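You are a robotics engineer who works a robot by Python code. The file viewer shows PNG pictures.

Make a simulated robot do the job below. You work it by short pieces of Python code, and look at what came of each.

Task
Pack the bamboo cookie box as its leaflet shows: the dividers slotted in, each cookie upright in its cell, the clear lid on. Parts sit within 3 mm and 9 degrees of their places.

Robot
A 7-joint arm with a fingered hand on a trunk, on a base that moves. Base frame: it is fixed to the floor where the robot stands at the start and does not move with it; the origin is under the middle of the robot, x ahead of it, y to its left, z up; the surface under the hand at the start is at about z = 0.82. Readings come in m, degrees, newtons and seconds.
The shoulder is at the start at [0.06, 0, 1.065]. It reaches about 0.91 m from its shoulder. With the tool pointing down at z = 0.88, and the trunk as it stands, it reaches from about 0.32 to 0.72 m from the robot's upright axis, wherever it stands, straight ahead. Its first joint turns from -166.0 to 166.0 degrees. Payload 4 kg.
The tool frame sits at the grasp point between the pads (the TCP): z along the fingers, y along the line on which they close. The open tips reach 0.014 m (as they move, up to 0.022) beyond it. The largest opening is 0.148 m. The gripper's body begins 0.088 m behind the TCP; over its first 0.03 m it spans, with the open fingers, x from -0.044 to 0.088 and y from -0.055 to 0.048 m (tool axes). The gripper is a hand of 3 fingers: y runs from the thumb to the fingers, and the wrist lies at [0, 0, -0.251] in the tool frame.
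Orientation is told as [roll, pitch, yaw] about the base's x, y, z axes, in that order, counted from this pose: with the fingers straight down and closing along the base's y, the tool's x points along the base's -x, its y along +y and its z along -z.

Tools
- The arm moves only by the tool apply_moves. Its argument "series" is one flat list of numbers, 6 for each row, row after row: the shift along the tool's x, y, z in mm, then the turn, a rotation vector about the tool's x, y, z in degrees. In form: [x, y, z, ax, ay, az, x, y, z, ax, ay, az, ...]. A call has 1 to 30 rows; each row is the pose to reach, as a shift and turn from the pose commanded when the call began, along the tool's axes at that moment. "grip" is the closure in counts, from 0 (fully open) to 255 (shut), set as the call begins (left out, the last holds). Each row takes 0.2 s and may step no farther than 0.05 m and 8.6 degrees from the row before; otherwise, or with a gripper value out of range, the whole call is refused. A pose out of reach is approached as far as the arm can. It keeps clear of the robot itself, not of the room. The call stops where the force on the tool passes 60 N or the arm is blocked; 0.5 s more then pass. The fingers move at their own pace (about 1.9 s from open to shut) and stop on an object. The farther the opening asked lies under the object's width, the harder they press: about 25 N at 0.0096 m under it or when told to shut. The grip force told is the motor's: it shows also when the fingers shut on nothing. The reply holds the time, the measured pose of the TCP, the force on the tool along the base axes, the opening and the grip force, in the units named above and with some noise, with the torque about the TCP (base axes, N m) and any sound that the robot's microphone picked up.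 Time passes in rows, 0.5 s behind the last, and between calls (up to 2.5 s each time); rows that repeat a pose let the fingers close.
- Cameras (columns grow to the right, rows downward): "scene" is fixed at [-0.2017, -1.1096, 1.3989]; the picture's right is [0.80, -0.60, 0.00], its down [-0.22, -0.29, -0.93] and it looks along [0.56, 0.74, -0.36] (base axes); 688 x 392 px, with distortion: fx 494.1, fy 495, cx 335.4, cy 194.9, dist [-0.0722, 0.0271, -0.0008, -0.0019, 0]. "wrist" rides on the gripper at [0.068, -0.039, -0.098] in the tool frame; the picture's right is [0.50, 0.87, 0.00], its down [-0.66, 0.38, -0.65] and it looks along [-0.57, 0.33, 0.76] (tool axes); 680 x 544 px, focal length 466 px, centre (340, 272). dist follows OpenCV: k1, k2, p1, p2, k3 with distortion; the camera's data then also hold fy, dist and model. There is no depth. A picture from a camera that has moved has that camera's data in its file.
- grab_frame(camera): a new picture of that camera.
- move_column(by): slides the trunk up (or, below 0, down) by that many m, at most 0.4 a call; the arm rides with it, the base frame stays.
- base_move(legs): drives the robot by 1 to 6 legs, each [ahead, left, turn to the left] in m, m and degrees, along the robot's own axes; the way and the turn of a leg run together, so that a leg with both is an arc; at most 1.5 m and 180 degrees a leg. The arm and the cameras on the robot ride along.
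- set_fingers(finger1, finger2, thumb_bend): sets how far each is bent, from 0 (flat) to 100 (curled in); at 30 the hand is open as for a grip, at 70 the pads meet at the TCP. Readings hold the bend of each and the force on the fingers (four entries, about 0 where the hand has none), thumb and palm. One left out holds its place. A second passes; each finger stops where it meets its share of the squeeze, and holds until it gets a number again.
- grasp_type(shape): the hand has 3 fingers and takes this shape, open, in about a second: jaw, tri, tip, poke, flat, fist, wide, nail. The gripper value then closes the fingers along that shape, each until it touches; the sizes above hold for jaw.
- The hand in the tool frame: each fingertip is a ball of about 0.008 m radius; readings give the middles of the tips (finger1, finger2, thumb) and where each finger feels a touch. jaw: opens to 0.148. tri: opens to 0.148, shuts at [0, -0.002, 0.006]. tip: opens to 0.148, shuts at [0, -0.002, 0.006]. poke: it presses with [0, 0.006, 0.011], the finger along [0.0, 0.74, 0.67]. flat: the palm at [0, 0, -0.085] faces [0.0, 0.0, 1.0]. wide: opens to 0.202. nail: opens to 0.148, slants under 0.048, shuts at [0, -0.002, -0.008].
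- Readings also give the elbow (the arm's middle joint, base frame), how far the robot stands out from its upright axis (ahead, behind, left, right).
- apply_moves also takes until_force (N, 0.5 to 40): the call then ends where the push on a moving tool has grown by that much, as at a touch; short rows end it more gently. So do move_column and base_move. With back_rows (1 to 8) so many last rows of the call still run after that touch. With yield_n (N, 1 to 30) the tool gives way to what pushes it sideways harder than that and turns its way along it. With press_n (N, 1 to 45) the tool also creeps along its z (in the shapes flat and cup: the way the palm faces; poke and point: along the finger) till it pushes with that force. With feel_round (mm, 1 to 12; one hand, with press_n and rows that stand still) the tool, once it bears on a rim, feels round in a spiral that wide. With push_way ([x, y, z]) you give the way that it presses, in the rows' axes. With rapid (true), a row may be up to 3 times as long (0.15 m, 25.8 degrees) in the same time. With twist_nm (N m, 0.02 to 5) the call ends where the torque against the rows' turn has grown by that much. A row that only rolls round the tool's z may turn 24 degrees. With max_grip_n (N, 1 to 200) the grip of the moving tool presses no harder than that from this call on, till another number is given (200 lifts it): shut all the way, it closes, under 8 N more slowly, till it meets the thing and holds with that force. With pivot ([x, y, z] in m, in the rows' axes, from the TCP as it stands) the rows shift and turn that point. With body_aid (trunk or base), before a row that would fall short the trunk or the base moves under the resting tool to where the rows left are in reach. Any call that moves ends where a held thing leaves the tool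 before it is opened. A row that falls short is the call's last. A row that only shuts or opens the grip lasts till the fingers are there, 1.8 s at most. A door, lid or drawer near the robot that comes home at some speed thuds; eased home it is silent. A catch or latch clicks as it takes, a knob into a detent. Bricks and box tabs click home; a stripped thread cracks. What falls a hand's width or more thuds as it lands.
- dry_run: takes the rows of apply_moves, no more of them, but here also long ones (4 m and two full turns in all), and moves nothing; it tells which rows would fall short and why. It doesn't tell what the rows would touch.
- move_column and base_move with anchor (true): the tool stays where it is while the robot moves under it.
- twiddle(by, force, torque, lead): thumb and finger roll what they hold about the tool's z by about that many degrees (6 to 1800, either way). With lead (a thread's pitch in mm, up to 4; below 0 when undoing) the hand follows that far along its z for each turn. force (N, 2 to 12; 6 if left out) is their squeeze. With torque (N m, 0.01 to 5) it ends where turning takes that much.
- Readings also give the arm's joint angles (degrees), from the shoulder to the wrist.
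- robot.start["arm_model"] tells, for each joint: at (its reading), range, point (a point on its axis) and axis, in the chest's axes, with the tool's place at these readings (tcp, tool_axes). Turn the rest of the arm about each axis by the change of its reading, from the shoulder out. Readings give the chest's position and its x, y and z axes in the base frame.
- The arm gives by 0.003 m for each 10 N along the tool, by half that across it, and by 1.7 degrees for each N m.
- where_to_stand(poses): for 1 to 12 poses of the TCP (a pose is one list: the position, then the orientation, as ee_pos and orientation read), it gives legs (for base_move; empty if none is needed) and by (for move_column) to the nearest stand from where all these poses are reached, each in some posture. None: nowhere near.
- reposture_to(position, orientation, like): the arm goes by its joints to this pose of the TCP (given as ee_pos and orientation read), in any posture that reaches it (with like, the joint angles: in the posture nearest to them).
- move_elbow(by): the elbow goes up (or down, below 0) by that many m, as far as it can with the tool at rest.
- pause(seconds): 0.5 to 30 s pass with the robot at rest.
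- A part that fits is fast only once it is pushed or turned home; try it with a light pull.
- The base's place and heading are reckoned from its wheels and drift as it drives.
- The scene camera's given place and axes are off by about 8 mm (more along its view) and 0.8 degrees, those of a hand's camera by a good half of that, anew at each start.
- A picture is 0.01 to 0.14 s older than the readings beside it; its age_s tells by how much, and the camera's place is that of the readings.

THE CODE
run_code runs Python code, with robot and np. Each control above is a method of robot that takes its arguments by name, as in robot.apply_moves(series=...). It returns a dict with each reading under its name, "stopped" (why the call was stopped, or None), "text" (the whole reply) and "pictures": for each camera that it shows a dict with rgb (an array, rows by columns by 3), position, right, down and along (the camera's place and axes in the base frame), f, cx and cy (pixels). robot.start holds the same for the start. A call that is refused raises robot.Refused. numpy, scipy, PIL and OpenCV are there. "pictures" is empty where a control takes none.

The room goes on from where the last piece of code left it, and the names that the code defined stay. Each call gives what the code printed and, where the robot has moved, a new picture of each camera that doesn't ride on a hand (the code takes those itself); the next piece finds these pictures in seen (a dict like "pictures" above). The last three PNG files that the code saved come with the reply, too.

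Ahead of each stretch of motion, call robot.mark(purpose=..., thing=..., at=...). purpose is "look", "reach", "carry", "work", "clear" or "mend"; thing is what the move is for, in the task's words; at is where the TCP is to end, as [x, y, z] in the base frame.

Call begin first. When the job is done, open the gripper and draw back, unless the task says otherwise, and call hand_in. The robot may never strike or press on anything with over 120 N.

Request:
begin()

```text
The code runs in /workdir/runs/start0.
time: 0.0
ee_pos: [0.4346, -0.1735, 1.0566]
orientation: [0.0, -0.1, -0.1]
force: [-0.4, -0.6, 0.1]
moment: [-0.03, 0.04, -0.02]
gripper_width: 0.1475
finger_force: 0.0
shape: jaw
bend: [30.0, 30.0, 30.0]
finger forces: [0.1, 0.0, 0.0, 0.0, 0.0, 0.1]
fingertips: [[0.0709, 0.041, 0.0059], [-0.0711, 0.0408, 0.0056], [0.0, -0.0811, 0.0057]]
joint angles: [27.0, 10.6, 2.5, 100.5, -0.5, 68.9, -114.4]
elbow: [0.1475, -0.0432, 1.3906]
trunk travel left (down, up): [-0.5, 0.09]
robot x, y, heading: [-0.0056, 0.0, -0.1]
stands out: [0.517, 0.285, 0.311, 0.264]
chest position: [-0.0001, 0.0001, 1.0653]
chest axes: [[1.0, 0.0, 0.0], [0.0, 1.0, 0.0], [0.0, 0.0, 1.0]]
at 0 s; pictures: scene
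```

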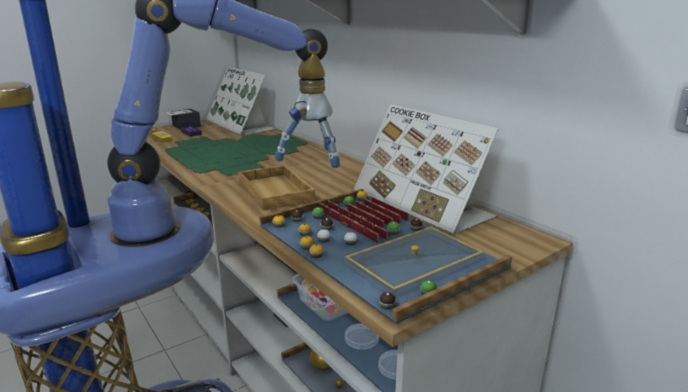

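```python
from PIL import Image
import cv2
print(robot.start.keys())
print(robot.start['arm_model'])
s=robot.grab_frame(camera='scene'); w=robot.grab_frame(camera='wrist')
print(s.keys()); 
S=s['pictures']['scene']; W=w['pictures']['wrist']
print({k:v for k,v in S.items() if k!='rgb'}); print({k:v for k,v in W.items() if k!='rgb'})
Image.fromarray(S['rgb']).crop((220,80,540,330)).resize((1600,1250),Image.LANCZOS).save('s.png')
Image.fromarray(W['rgb']).resize((1360,1088),Image.LANCZOS).save('w.png')
```

```text
dict_keys(['stopped', 'text', 'time', 'ee_pos', 'orientation', 'force', 'moment', 'gripper_width', 'finger_force', 'shape', 'bend', 'finger forces', 'fingertips', 'joint angles', 'elbow', 'trunk travel left (down, up)', 'robot x, y, heading', 'stands out', 'chest position', 'chest axes', 'pictures', 'arm_model'])
{'at': [27.03, 10.59, 2.54, 100.49, -0.48, 68.94, -114.37], 'range': [[-164.0, 164.0], [-84.0, 118.0], [-147.0, 147.0], [2.0, 147.0], [-164.0, 164.0], [-115.0, 115.0], [-172.0, 172.0]], 'point': [[0.06, 0.0, -0.1617], [0.06, 0.0, 0.0002], [0.0765, -0.0085, 0.0995], [0.1477, -0.043, 0.3244], [0.2475, -0.0885, 0.3212], [0.4345, -0.1731, 0.2422], [0.4345, -0.1731, 0.1722]], 'axis': [[0.0, 0.0, -1.0], [0.4544, 0.8908, 0.0], [0.1637, -0.0835, 0.983], [0.4151, 0.9097, 0.0082], [0.8502, -0.3847, -0.3595], [0.4124, 0.911, 0.0003], [0.0001, 0.0003, -1.0]], 'slides': [False, False, False, False, False, False, False], 'tcp': [0.4345, -0.173, -0.0085], 'tool_axes': [[-1.0, -0.0002, -0.0001], [-0.0002, 1.0, 0.0003], [0.0001, 0.0003, -1.0]]}
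dict_keys(['stopped', 'text', 'taken', 'pictures'])
{'position': array([-0.2017, -1.1096,  1.3989]), 'right': array([ 0.7967, -0.6044,  0.    ]), 'down': array([-0.219 , -0.2887, -0.932 ]), 'along': array([ 0.5633,  0.7425, -0.3624]), 'f': 494.1, 'cx': 335.4, 'cy': 194.9, 'fy': 495.0, 'dist': array([-0.0722,  0.0271, -0.0008, -0.0019,  0.    ]), 'model': 'radial', 'age_s': 0.112}
{'position': array([ 0.3665, -0.2128,  1.1536]), 'right': array([-5.009e-01,  8.655e-01,  8.000e-04]), 'down': array([0.6543, 0.378 , 0.6549]), 'along': array([ 0.5666,  0.3286, -0.7556]), 'f': 465.6, 'cx': 340.0, 'cy': 272.0, 'age_s': 0.039}
at 0 s; pictures: s.png, w.png
```

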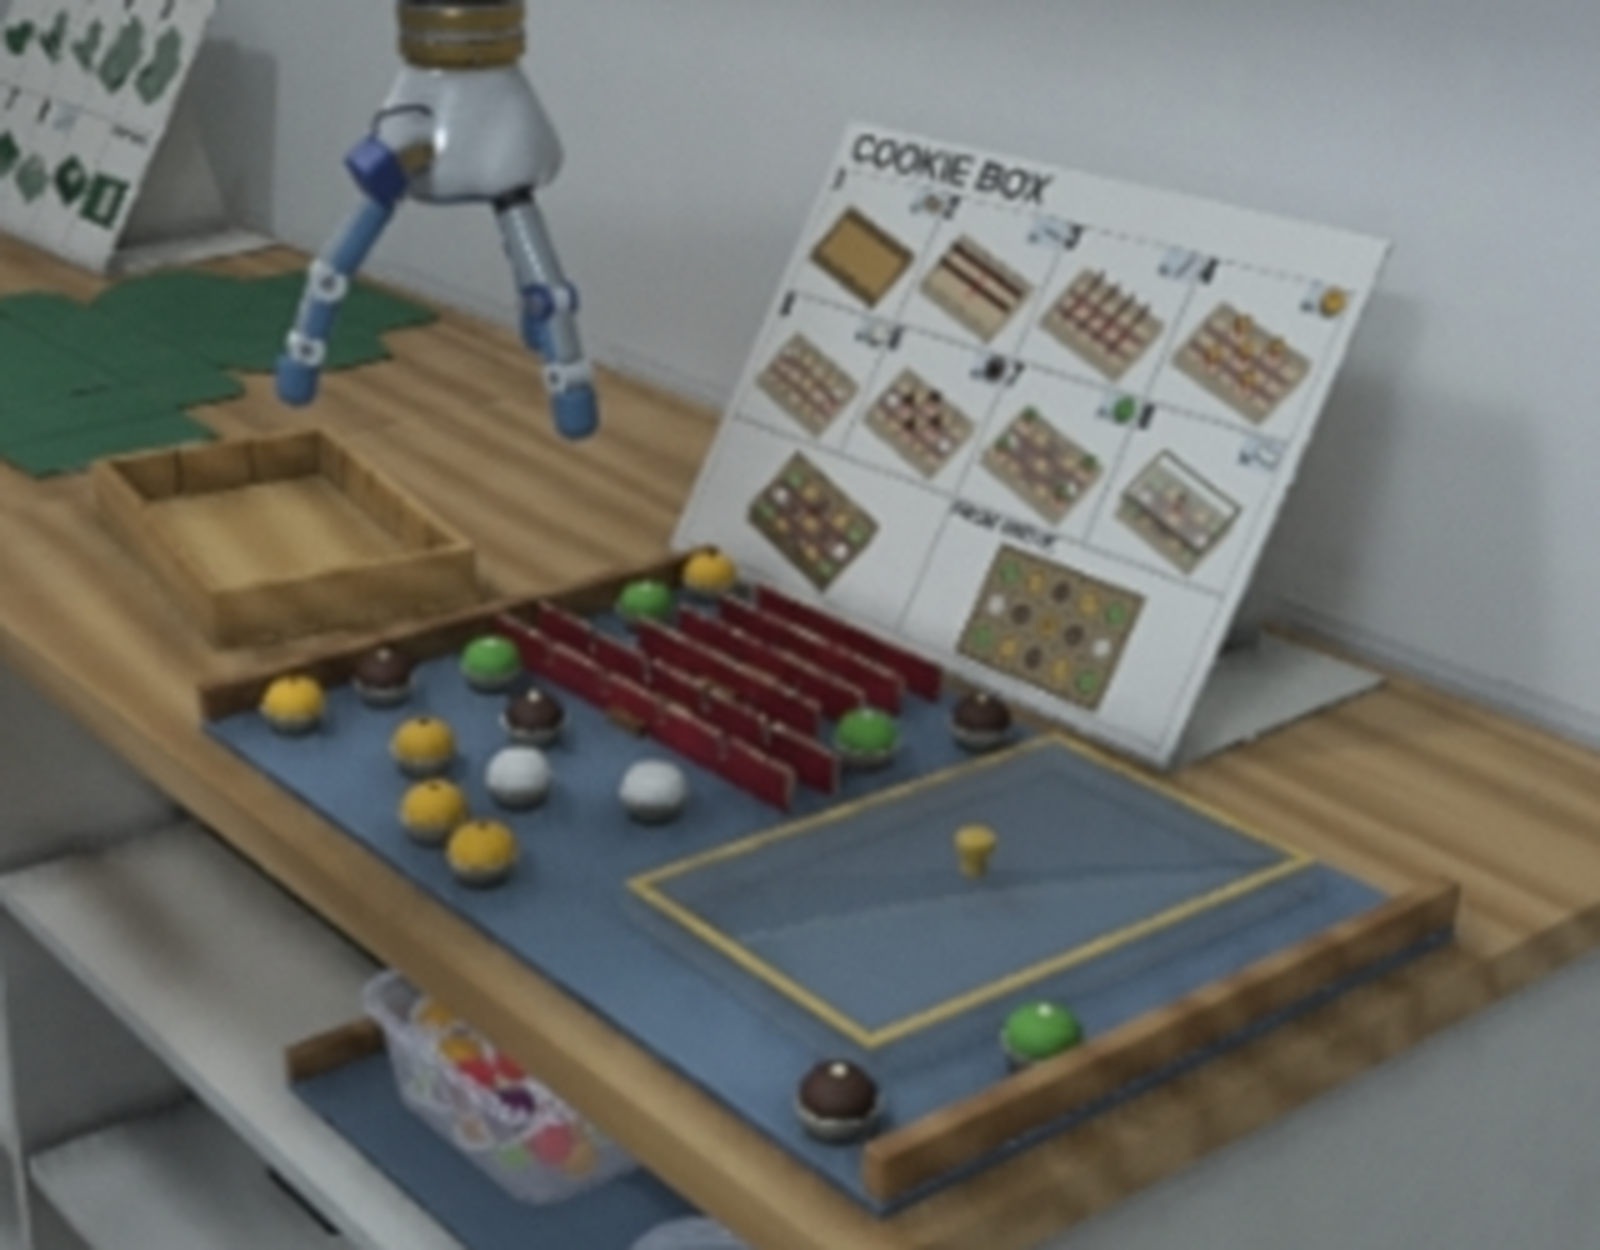

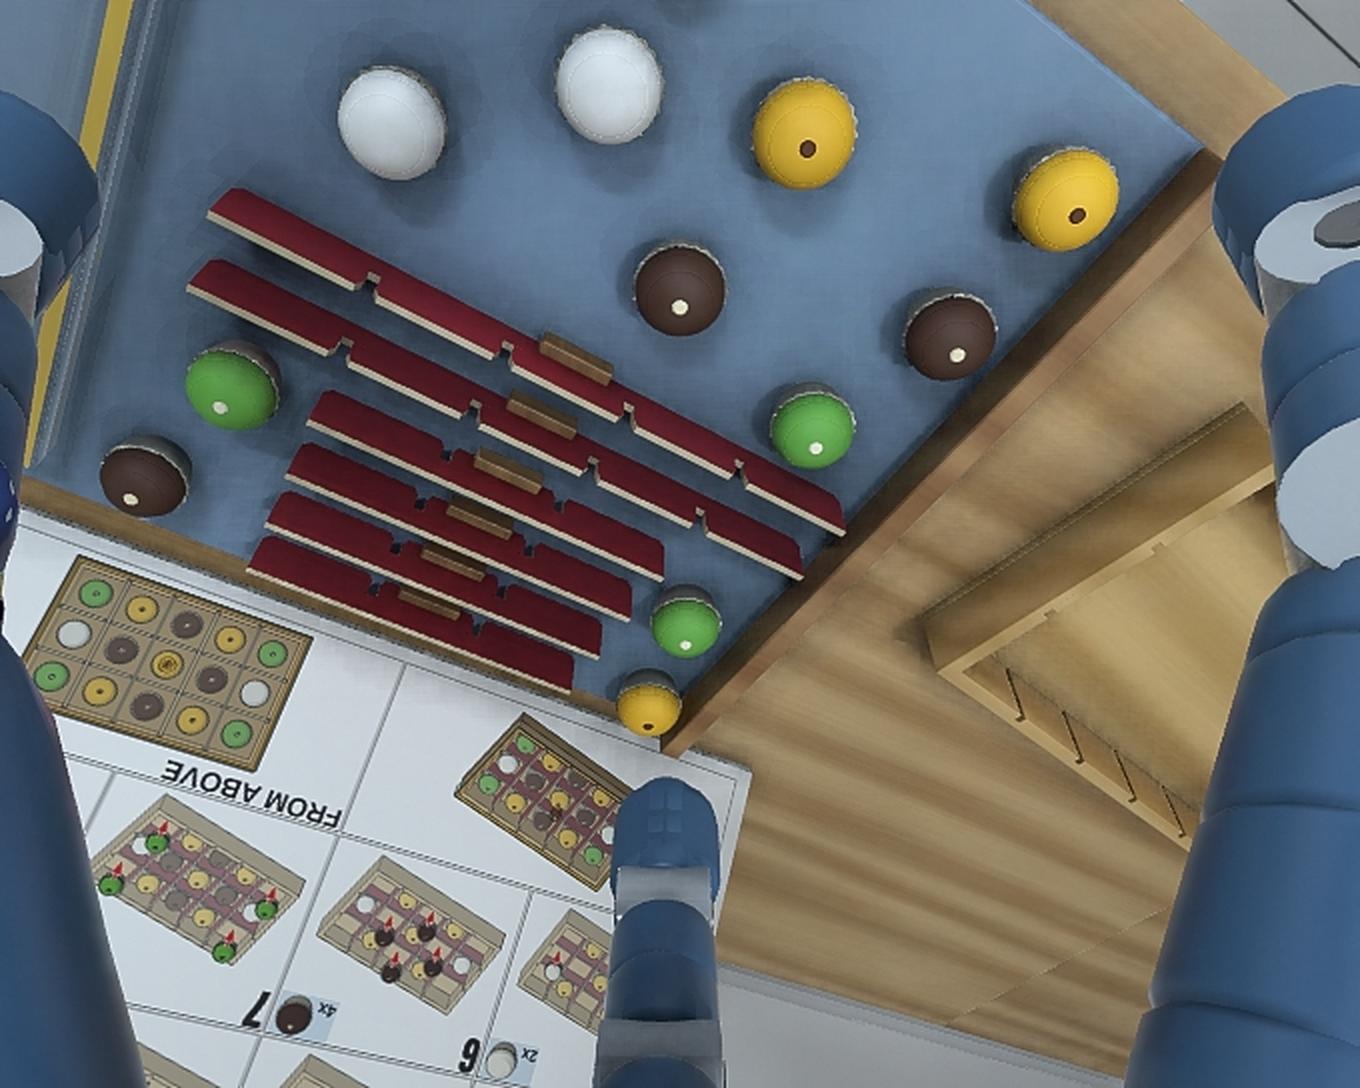

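```python
def proj(C,P):
    P=np.atleast_2d(np.array(P,float))-C['position']
    x=P@C['right'];y=P@C['down'];z=P@C['along']
    x=x/z;y=y/z
    if 'dist' in C and C.get('dist') is not None:
        k1,k2,p1,p2,k3=C['dist'];r2=x*x+y*y
        d=1+k1*r2+k2*r2*r2+k3*r2**3
        x,y=x*d+2*p1*x*y+p2*(r2+2*x*x), y*d+p1*(r2+2*y*y)+2*p2*x*y
    u=C['f']*x+C['cx']; v=C.get('fy',C['f'])*y+C['cy']
    u=np.where(z>0,u,-1e4)
    return np.stack([u,v],1)
def ray(C,u,v):
    x=(u-C['cx'])/C['f'];y=(v-C['cy'])/C.get('fy',C['f'])
    if C.get('dist') is not None:
        K=np.eye(3)
        x,y=cv2.undistortPoints(np.array([[[x,y]]],float),K,np.array(C['dist']))[0,0]
    d=x*C['right']+y*C['down']+C['along']
    return d/np.linalg.norm(d)
def hit(C,u,v,z):
    d=ray(C,u,v);return C['position']+d*(z-C['position'][2])/d[2]
def tri(obs):
    A=np.zeros((3,3));b=np.zeros(3)
    for C,u,v in obs:
        d=ray(C,u,v);M=np.eye(3)-np.outer(d,d);A+=M;b+=M@C['position']
    p=np.linalg.solve(A,b)
    return p,[np.round(proj(C,p)[0]-[u,v],1) for C,u,v in obs]
def rect(C,z,x0,x1,y0,y1,ppm=2000,grid=0.05,name=None):
    # picture: up = +x, left = +y
    H=int((x1-x0)*ppm);Wd=int((y1-y0)*ppm)
    xs=x1-(np.arange(H)+.5)/ppm; ys=y1-(np.arange(Wd)+.5)/ppm
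    X,Y=np.meshgrid(xs,ys,indexing='ij')
    uv=proj(C,np.stack([X.ravel(),Y.ravel(),np.full(X.size,z)],1)).reshape(H,Wd,2).astype(np.float32)
    im=cv2.remap(C['rgb'],uv[...,0],uv[...,1],cv2.INTER_CUBIC)
    im=np.ascontiguousarray(im)
    if grid:
        for x in np.arange(np.ceil(x0/grid-1e-6)*grid,x1,grid):
            r=int((x1-x)*ppm); cv2.line(im,(0,r),(14,r),(255,255,0),1); cv2.putText(im,'%.3f'%x,(16,r+4),0,.45,(255,255,0),1)
            for y in np.arange(np.ceil(y0/grid-1e-6)*grid,y1,grid):
                cv2.drawMarker(im,(int((y1-y)*ppm),r),(255,255,0),cv2.MARKER_CROSS,7,1)
        for y in np.arange(np.ceil(y0/grid-1e-6)*grid,y1,grid):
            c=int((y1-y)*ppm); cv2.putText(im,'%.3f'%y,(c-22,14),0,.45,(255,255,0),1)
    if name: Image.fromarray(im).save(name)
    return im
def zoom(C,u0,v0,u1,v1,k,name,step=10):
    im=cv2.resize(C['rgb'][v0:v1,u0:u1],None,fx=k,fy=k,interpolation=cv2.INTER_CUBIC)
    im=np.ascontiguousarray(im)
    for u in range(int(np.ceil(u0/step))*step,u1,step):
        c=int((u-u0+.5)*k);cv2.line(im,(c,0),(c,8),(255,255,0),1);cv2.putText(im,str(u),(c-12,20),0,.4,(255,255,0),1)
    for v in range(int(np.ceil(v0/step))*step,v1,step):
        r=int((v-v0+.5)*k);cv2.line(im,(0,r),(8,r),(255,255,0),1);cv2.putText(im,str(v),(10,r+4),0,.4,(255,255,0),1)
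    Image.fromarray(im).save(name)
# average many frames to reduce grain
def avg(cam,n=6):
    fr=[robot.grab_frame(camera=cam)['pictures'][cam] for _ in range(n)]
    C=dict(fr[-1]);C['rgb']=np.mean([f['rgb'] for f in fr],0).round().astype(np.uint8)
    for k in ['position','right','down','along']: C[k]=np.mean([f[k] for f in fr],0)
    return C
S0=avg('scene',10);W0=avg('wrist',6)
rect(S0,0.82,0.25,0.8,-0.75,0.25,1500,name='a.png')
rect(W0,0.82,0.25,0.8,-0.45,0.25,2000,name='b.png')
Image.fromarray(W0['rgb'][250:544,0:400][::-1,::-1]).resize((1600,1176),Image.LANCZOS).save('c.png')
```

```text
at 0 s; pictures: a.png, b.png, c.png
```

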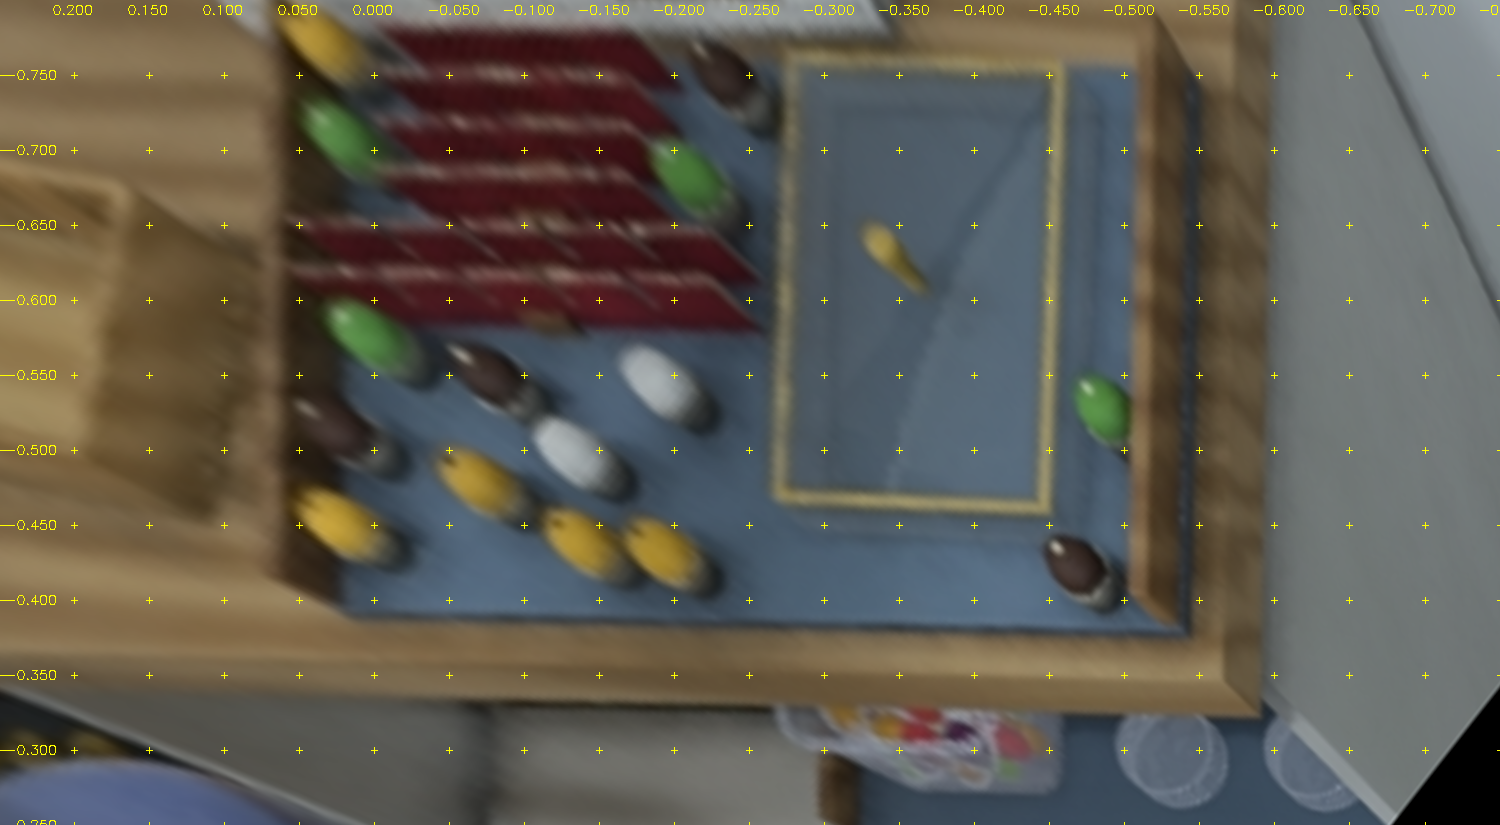

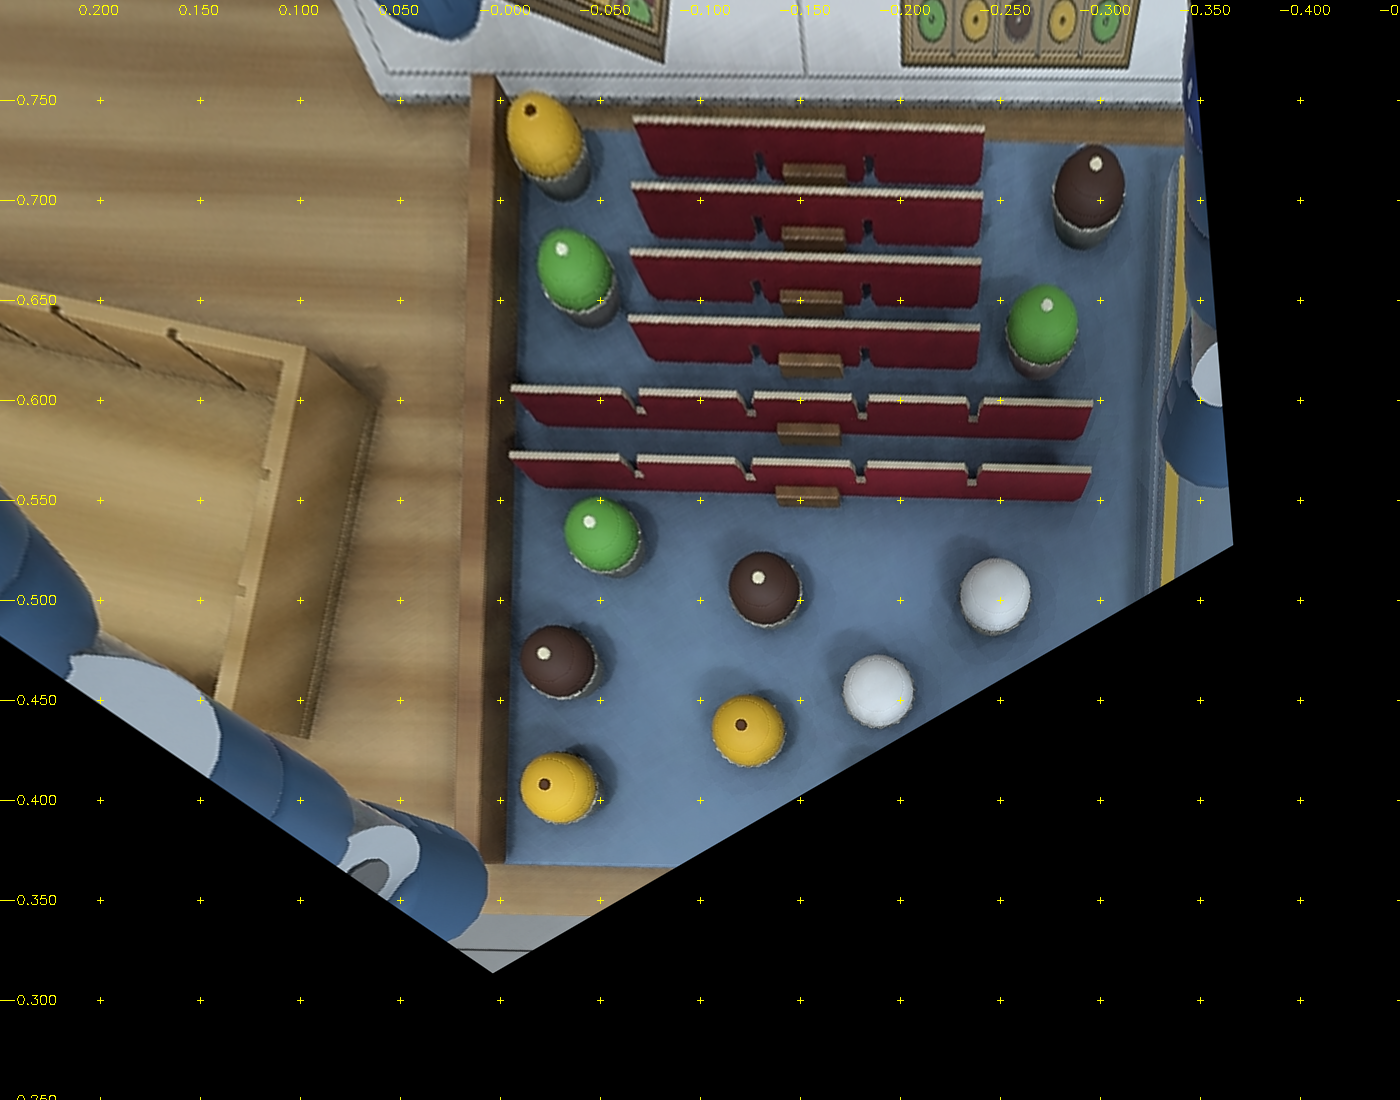

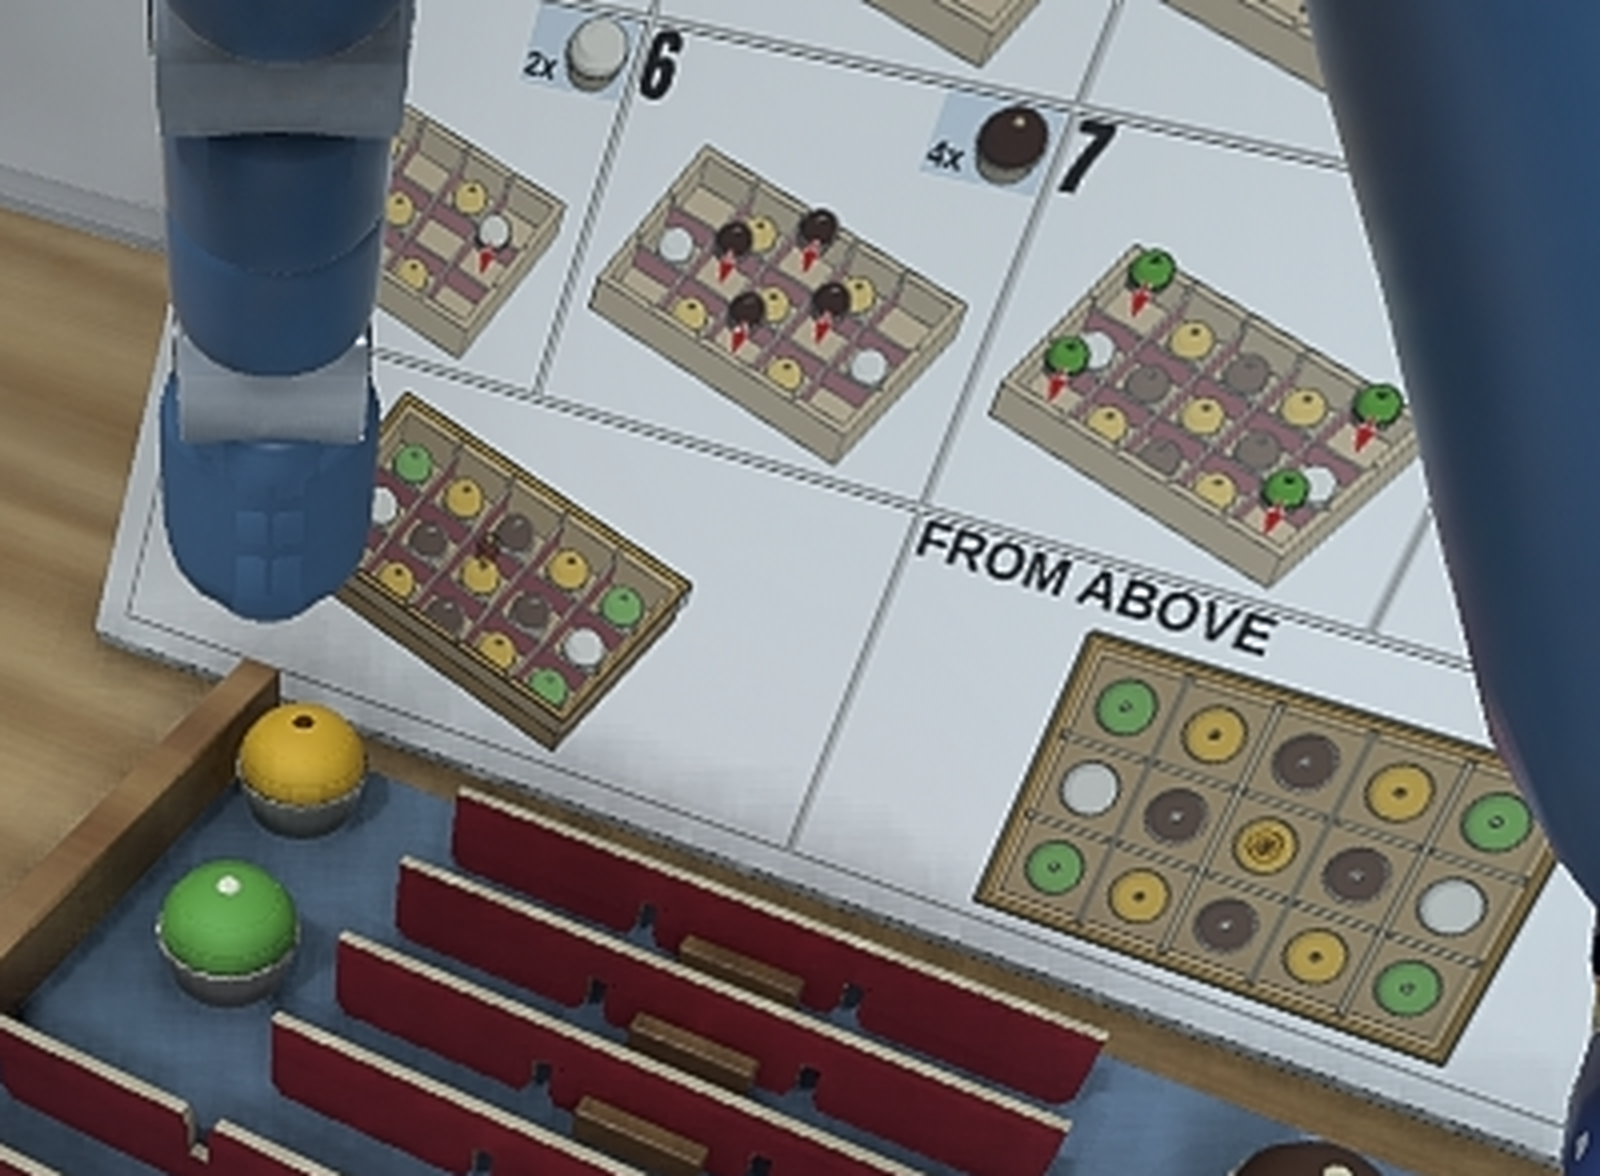

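```python
zoom(W0,440,180,660,440,6,'a.png')
zoom(W0,80,80,440,360,4,'b.png',20)
# leaflet rectified from the scene camera
src=np.float32([[389.5,104],[497.5,128],[453.5,233],[353.5,190]])
dst=np.float32([[0,0],[1400,0],[1400,1100],[0,1100]])
Hm=cv2.getPerspectiveTransform(src,dst)
Image.fromarray(cv2.warpPerspective(S0['rgb'],Hm,(1400,1100),flags=cv2.INTER_LANCZOS4)).save('c.png')
```

```text
at 0 s; pictures: a.png, b.png, c.png
```

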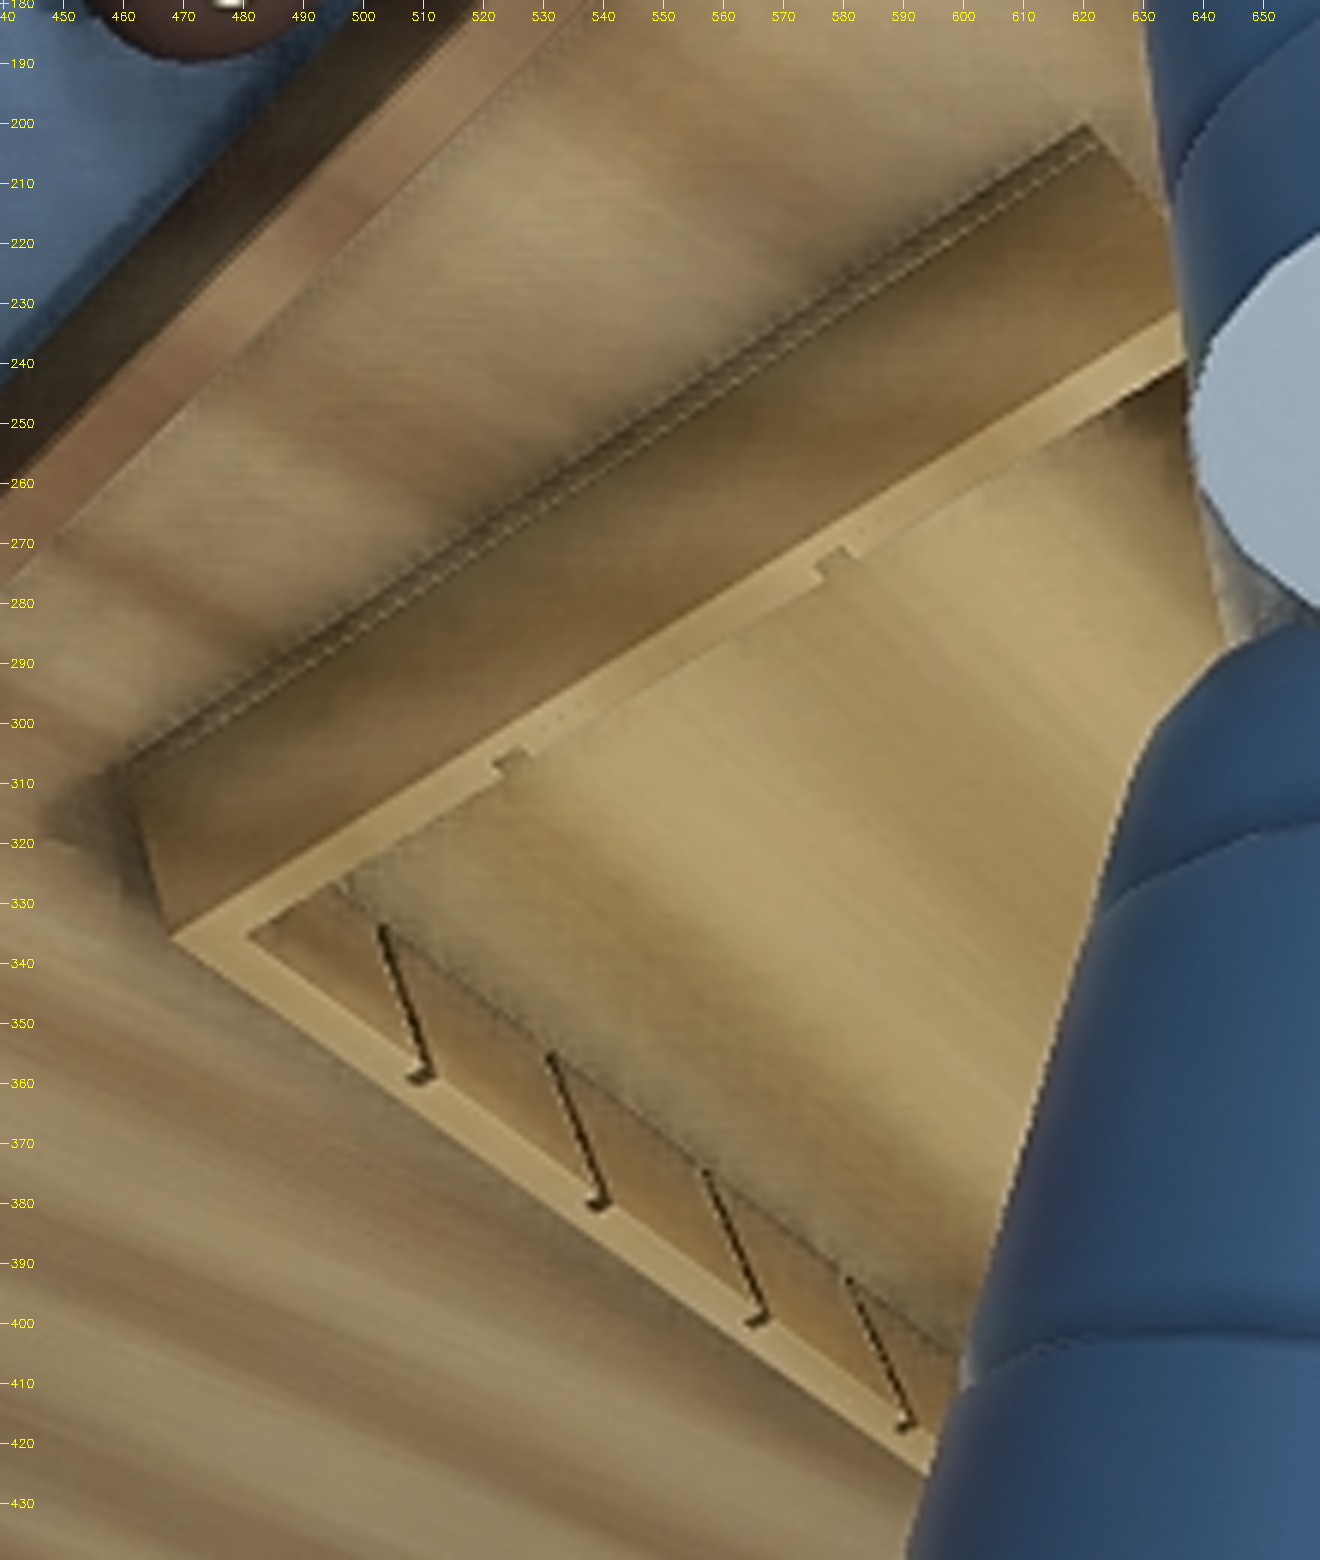

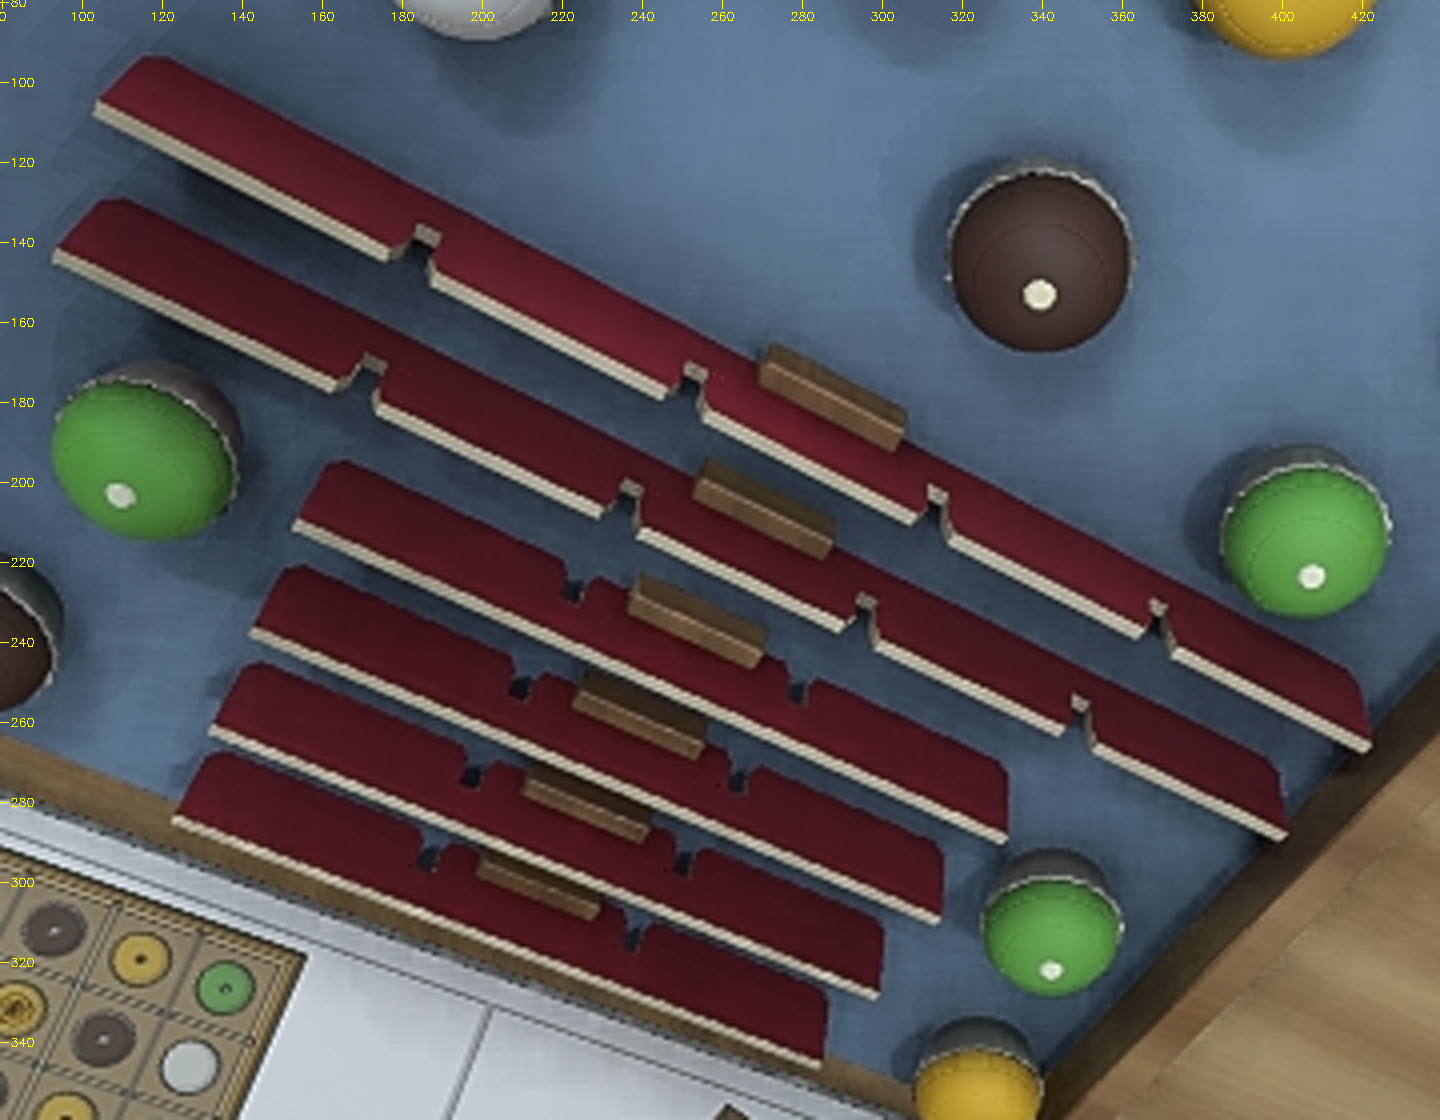

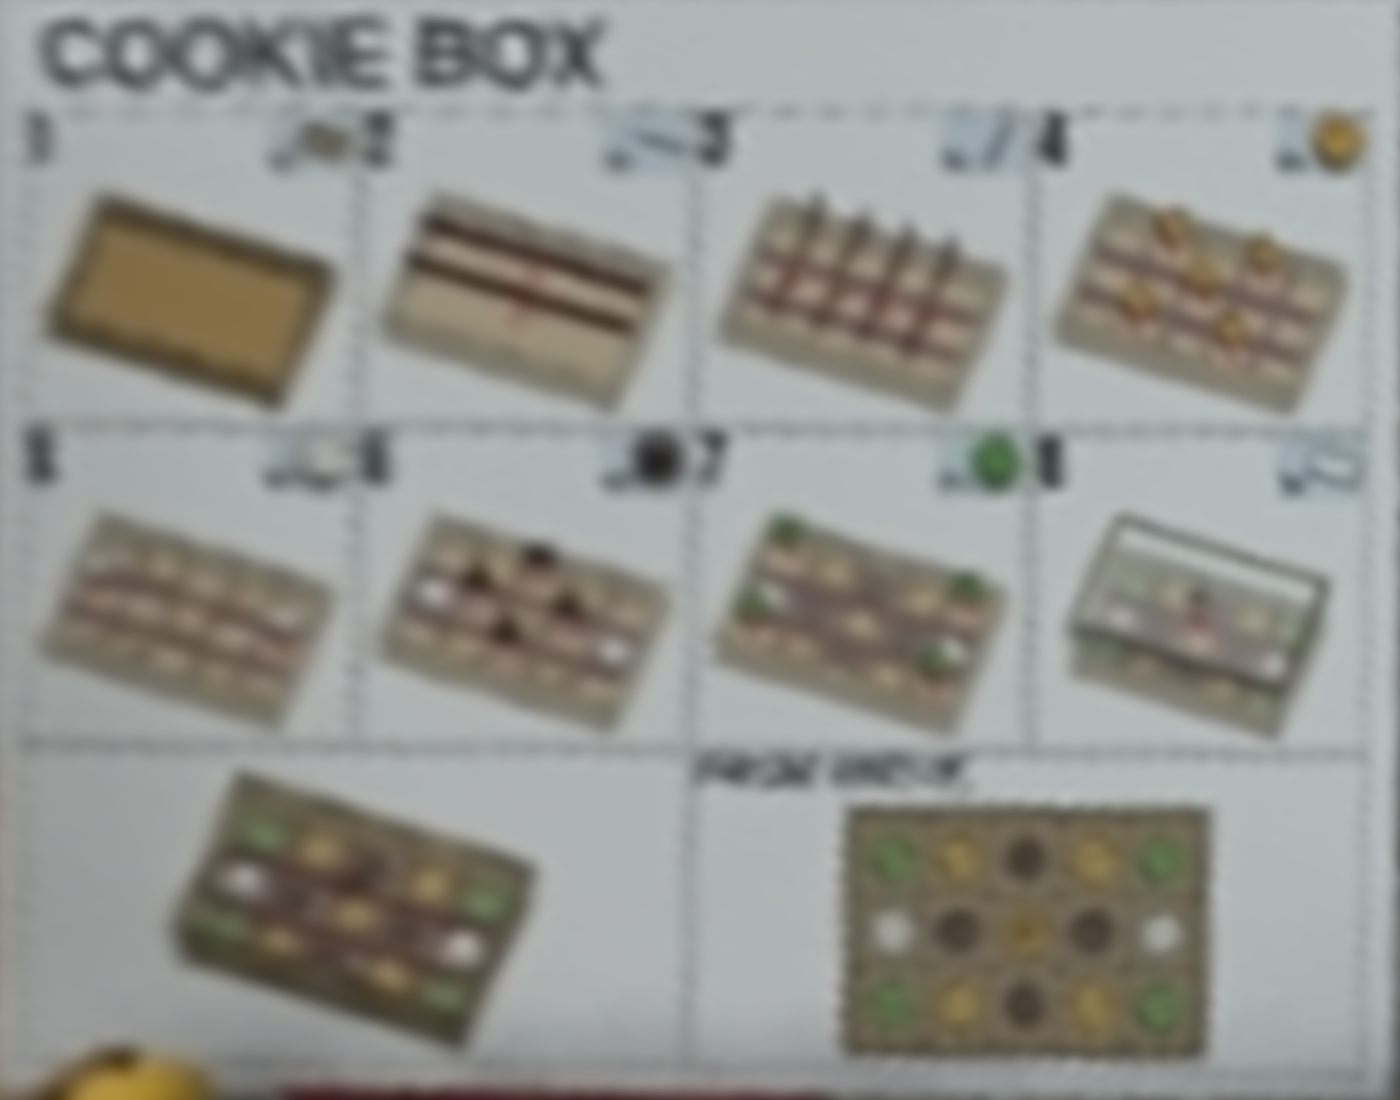

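```python
def sp(X,Y): return (220+(X+.5)/5-.5, 80+(Y+.5)/5-.5)
pairs={'b1':((383,655),(478.5,177)),'b2':((533,697),(339.5,153.3)),'g1':((490,645),(407.5,223.7)),'g2':((645,590),(342.3,322)),
'g3':((866,718),(109.5,203.3)),'b3':((981,697),(65,249.3)),'y1':((293,680),(538.3,107.5)),'y2':((423,720),(403.3,74)),'y3':((708,552),(323.5,363)),
'boxc':((473,548),(468.5,336)),'L1r':((793,772),(103.5,106.5)),'L1l':((497,617),(422,266)),'L1rb':((790,810),(117,94)),'matc':((205,724),(600,74))}
for k,(a,b) in pairs.items():
    p,e=tri([(S0,*sp(*a)),(W0,*b)]);print(k,p.round(4),e)
from scipy.spatial.transform import Rotation as Rot
R0=np.diag([-1.,1,-1])
def Rori(o): return Rot.from_euler('xyz',o,degrees=True).as_matrix()@R0
st=robot.start
R=Rori(st['orientation']);P=np.array(st['ee_pos'])
for t in st['fingertips']:
    q=P+R@np.array(t);print(q.round(4),proj(S0,q).round(1),proj(W0,q).round(1))
print(sp(297,388),sp(575,420),sp(533,335))
print(R.T@(W0['position']-P), R.T@W0['right'],R.T@W0['down'],R.T@W0['along'])
poses=[[0.715,-0.155,0.86,0,0,0],[0.715,-0.03,0.85,0,0,0],[0.69,-0.29,0.85,0,0,0],[0.5,-0.52,0.85,0,0,0],[0.4,-0.03,0.85,0,0,0],[0.64,0.35,0.86,0,0,0],[0.47,0.13,0.86,0,0,0],[0.715,-0.155,0.96,0,0,0],[0.58,-0.41,0.95,0,0,0],[0.64,0.35,0.96,0,0,0]]
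print(robot.where_to_stand(poses=poses)['text'])
```

```text
b1 [ 0.4605 -0.0528  0.8701] [array([-1.5, -0. ]), array([-5.9,  2.3])]
b2 [ 0.4958 -0.1426  0.8659] [array([-1.7,  0.5]), array([-5.8,  4. ])]
g1 [ 0.52   -0.0693  0.8652] [array([-1.6,  0.4]), array([-5.2,  3.1])]
g2 [ 0.6425 -0.0543  0.8622] [array([-1.4,  0.9]), array([-3.7,  3.9])]
g3 [ 0.6186 -0.2682  0.8626] [array([-1.6,  1.5]), array([-5.3,  5.8])]
b3 [ 0.6815 -0.2895  0.8637] [array([-1.6,  1.9]), array([-5.6,  6.8])]
y1 [ 0.404  -0.0536  0.871 ] [array([-1.2, -0.2]), array([-5.7,  1.7])]
y2 [ 0.4306 -0.1365  0.8695] [array([-1.6,  0.1]), array([-6.5,  3.5])]
y3 [ 0.6993 -0.0432  0.8682] [array([-1.5,  1.4]), array([-3.9,  5.1])]
boxc [0.591  0.0488 0.8711] [array([-1.4,  0.4]), array([-4.4,  2.4])]
L1r [ 0.5481 -0.2887  0.8603] [array([-2.1,  1.5]), array([-7.4,  7. ])]
L1l [ 0.5502 -0.0331  0.8625] [array([-1.6,  0.4]), array([-5.,  3.])]
L1rb [ 0.5473 -0.288   0.8393] [array([-2.2,  1.5]), array([-7.2,  6.7])]
matc [ 0.3705 -0.0175  0.8412] [array([-0.7, -0.2]), array([-3.3,  0.8])]
[ 0.3638 -0.1324  1.0506] [[276.3 160.5]] [[661.3  95.9]]
[ 0.5058 -0.1328  1.0511] [[324.8 150.2]] [[338.4 410.3]]
[ 0.4345 -0.2546  1.0509] [[331.  167.6]] [[20.3 96.5]]
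(279.0, 157.2) (334.6, 163.6) (326.2, 146.6)
[ 0.0678619  -0.0394188  -0.09711859] [ 0.50240766  0.86462445 -0.00167687] [-0.65478129  0.37914139 -0.65375819] [-0.56470599  0.3295884   0.75658675]
legs: None
by: None
at 0 s; pictures: scene
```

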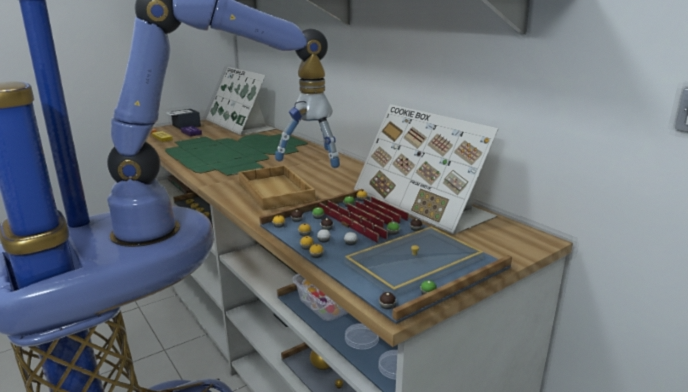

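```python
from scipy.optimize import least_squares
def adj(C,rv,dp=(0,0,0)):
    D=dict(C);M=Rot.from_rotvec(rv).as_matrix()
    for k in ['right','down','along']: D[k]=M@C[k]
    D['position']=C['position']+np.array(dp);return D
tips=[P+R@np.array(t) for t in st['fingertips']]
tobs=np.array([sp(297,388),sp(533,335),sp(575,420)])
def f(x):
    S_=adj(S0,x[:3],x[3:6]);W_=adj(W0,x[6:9],x[9:12])
    r=list(((proj(S_,tips)-tobs)/0.5).ravel())
    for k,(a,b) in pairs.items():
        Cs=[(S_,*sp(*a)),(W_,*b)]
        p,_=tri(Cs)
        r+=list((proj(S_,p)[0]-sp(*a))/0.5)+list((proj(W_,p)[0]-b)/1.5)
    r+=list(x[:3]/np.radians(.5))+list(x[3:6]/.006)+list(x[6:9]/np.radians(.3))+list(x[9:]/.003)
    return np.array(r)
sol=least_squares(f,np.zeros(12),x_scale=0.01);print(np.degrees(sol.x[:3]),sol.x[3:6],np.degrees(sol.x[6:9]),sol.x[9:])
S1=adj(S0,sol.x[:3],sol.x[3:6]);W1=adj(W0,sol.x[6:9],sol.x[9:])
for k,(a,b) in pairs.items():
    p,e=tri([(S1,*sp(*a)),(W1,*b)]);print(k,p.round(4),e)
for nm,a,z in [('box',(97,466),.865),('box',(324,430),.865),('box',(473,548),.865),('box',(212,592),.865),('lid',(628,882),.845),('lid',(1060,733),.845),('lid',(1317,858),.845),('lid',(872,1048),.845),('knob',(975,833),.865),('b4',(838,1070),.862),('g4',(1043,1009),.86),('y4',(433,785),.862),('y5',(481,826),.862)]:
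    print(nm,hit(S1,*sp(*a),z).round(4))
for p in poses:
    print(p,robot.where_to_stand(poses=[p])['text'].replace('\n',' '))
```

```text
[ 0.0012884   0.44541758 -0.16368565] [-0.00668384  0.0031539  -0.00311123] [-0.05434782  0.03490031  0.07590461] [ 6.04496452e-04 -4.15968683e-04 -9.77155190e-05]
b1 [ 0.4619 -0.0438  0.8567] [array([-0.2,  0. ]), array([-0.6,  0.3])]
b2 [ 0.4957 -0.1386  0.8556] [array([ 0.1, -0. ]), array([ 0.4, -0.2])]
g1 [ 0.522  -0.0619  0.8529] [array([0.1, 0. ]), array([ 0.2, -0.1])]
g2 [ 0.6445 -0.049   0.8521] [array([ 0.2, -0.1]), array([ 0.6, -0.6])]
g3 [ 0.6166 -0.2672  0.856 ] [array([ 0.2, -0.2]), array([ 0.6, -0.6])]
b3 [ 0.679  -0.2886  0.8575] [array([-0.,  0.]), array([-0.1,  0.1])]
y1 [ 0.4035 -0.045   0.8581] [array([-0.1, -0. ]), array([-0.6,  0.2])]
y2 [ 0.4296 -0.132   0.8586] [array([0., 0.]), array([0., 0.])]
y3 [ 0.7005 -0.0389  0.8592] [array([-0. ,  0.1]), array([-0.1,  0.2])]
boxc [0.5988 0.0643 0.855 ] [array([-0.,  0.]), array([-0.1,  0.1])]
L1r [ 0.546  -0.2879  0.8534] [array([-0.1,  0.1]), array([-0.4,  0.4])]
L1l [ 0.5537 -0.0239  0.8493] [array([-0.,  0.]), array([-0.1,  0.1])]
L1rb [ 0.5452 -0.2871  0.8321] [array([-0.2,  0.1]), array([-0.6,  0.6])]
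matc [ 0.369  -0.0084  0.8282] [array([0.2, 0.1]), array([ 0.8, -0.1])]
box [0.4755 0.3228 0.865 ]
box [0.6346 0.2939 0.865 ]
box [0.584  0.0427 0.865 ]
box [0.4242 0.0778 0.865 ]
lid [ 0.4206 -0.3141  0.845 ]
lid [ 0.6991 -0.3275  0.845 ]
lid [ 0.6908 -0.4983  0.845 ]
lid [ 0.4114 -0.4871  0.845 ]
knob [ 0.5536 -0.4056  0.865 ]
b4 [ 0.3708 -0.5095  0.862 ]
g4 [ 0.47   -0.5262  0.86  ]
y4 [ 0.3874 -0.2035  0.862 ]
y5 [ 0.3808 -0.2532  0.862 ]
[0.715, -0.155, 0.86, 0, 0, 0] legs: [[0.15, -0.15, 0.0]] by: -0.2
[0.715, -0.03, 0.85, 0, 0, 0] legs: [[0.15, -0.075, 0.0]] by: -0.2
[0.69, -0.29, 0.85, 0, 0, 0] legs: [[0.15, -0.225, 0.0]] by: -0.2
[0.5, -0.52, 0.85, 0, 0, 0] legs: [[0.075, -0.15, 0.0]] by: 0.0
[0.4, -0.03, 0.85, 0, 0, 0] legs: [] by: 0.0
[0.64, 0.35, 0.86, 0, 0, 0] legs: [[0.075, 0.225, 0.0]] by: 0.0
[0.47, 0.13, 0.86, 0, 0, 0] legs: [] by: 0.0
[0.715, -0.155, 0.96, 0, 0, 0] legs: [[0.075, -0.075, 0.0]] by: 0.0
[0.58, -0.41, 0.95, 0, 0, 0] legs: [[0.075, -0.15, 0.0]] by: 0.0
[0.64, 0.35, 0.96, 0, 0, 0] legs: [[0.075, 0.3, 0.0]] by: 0.0
at 0 s; pictures: scene
```

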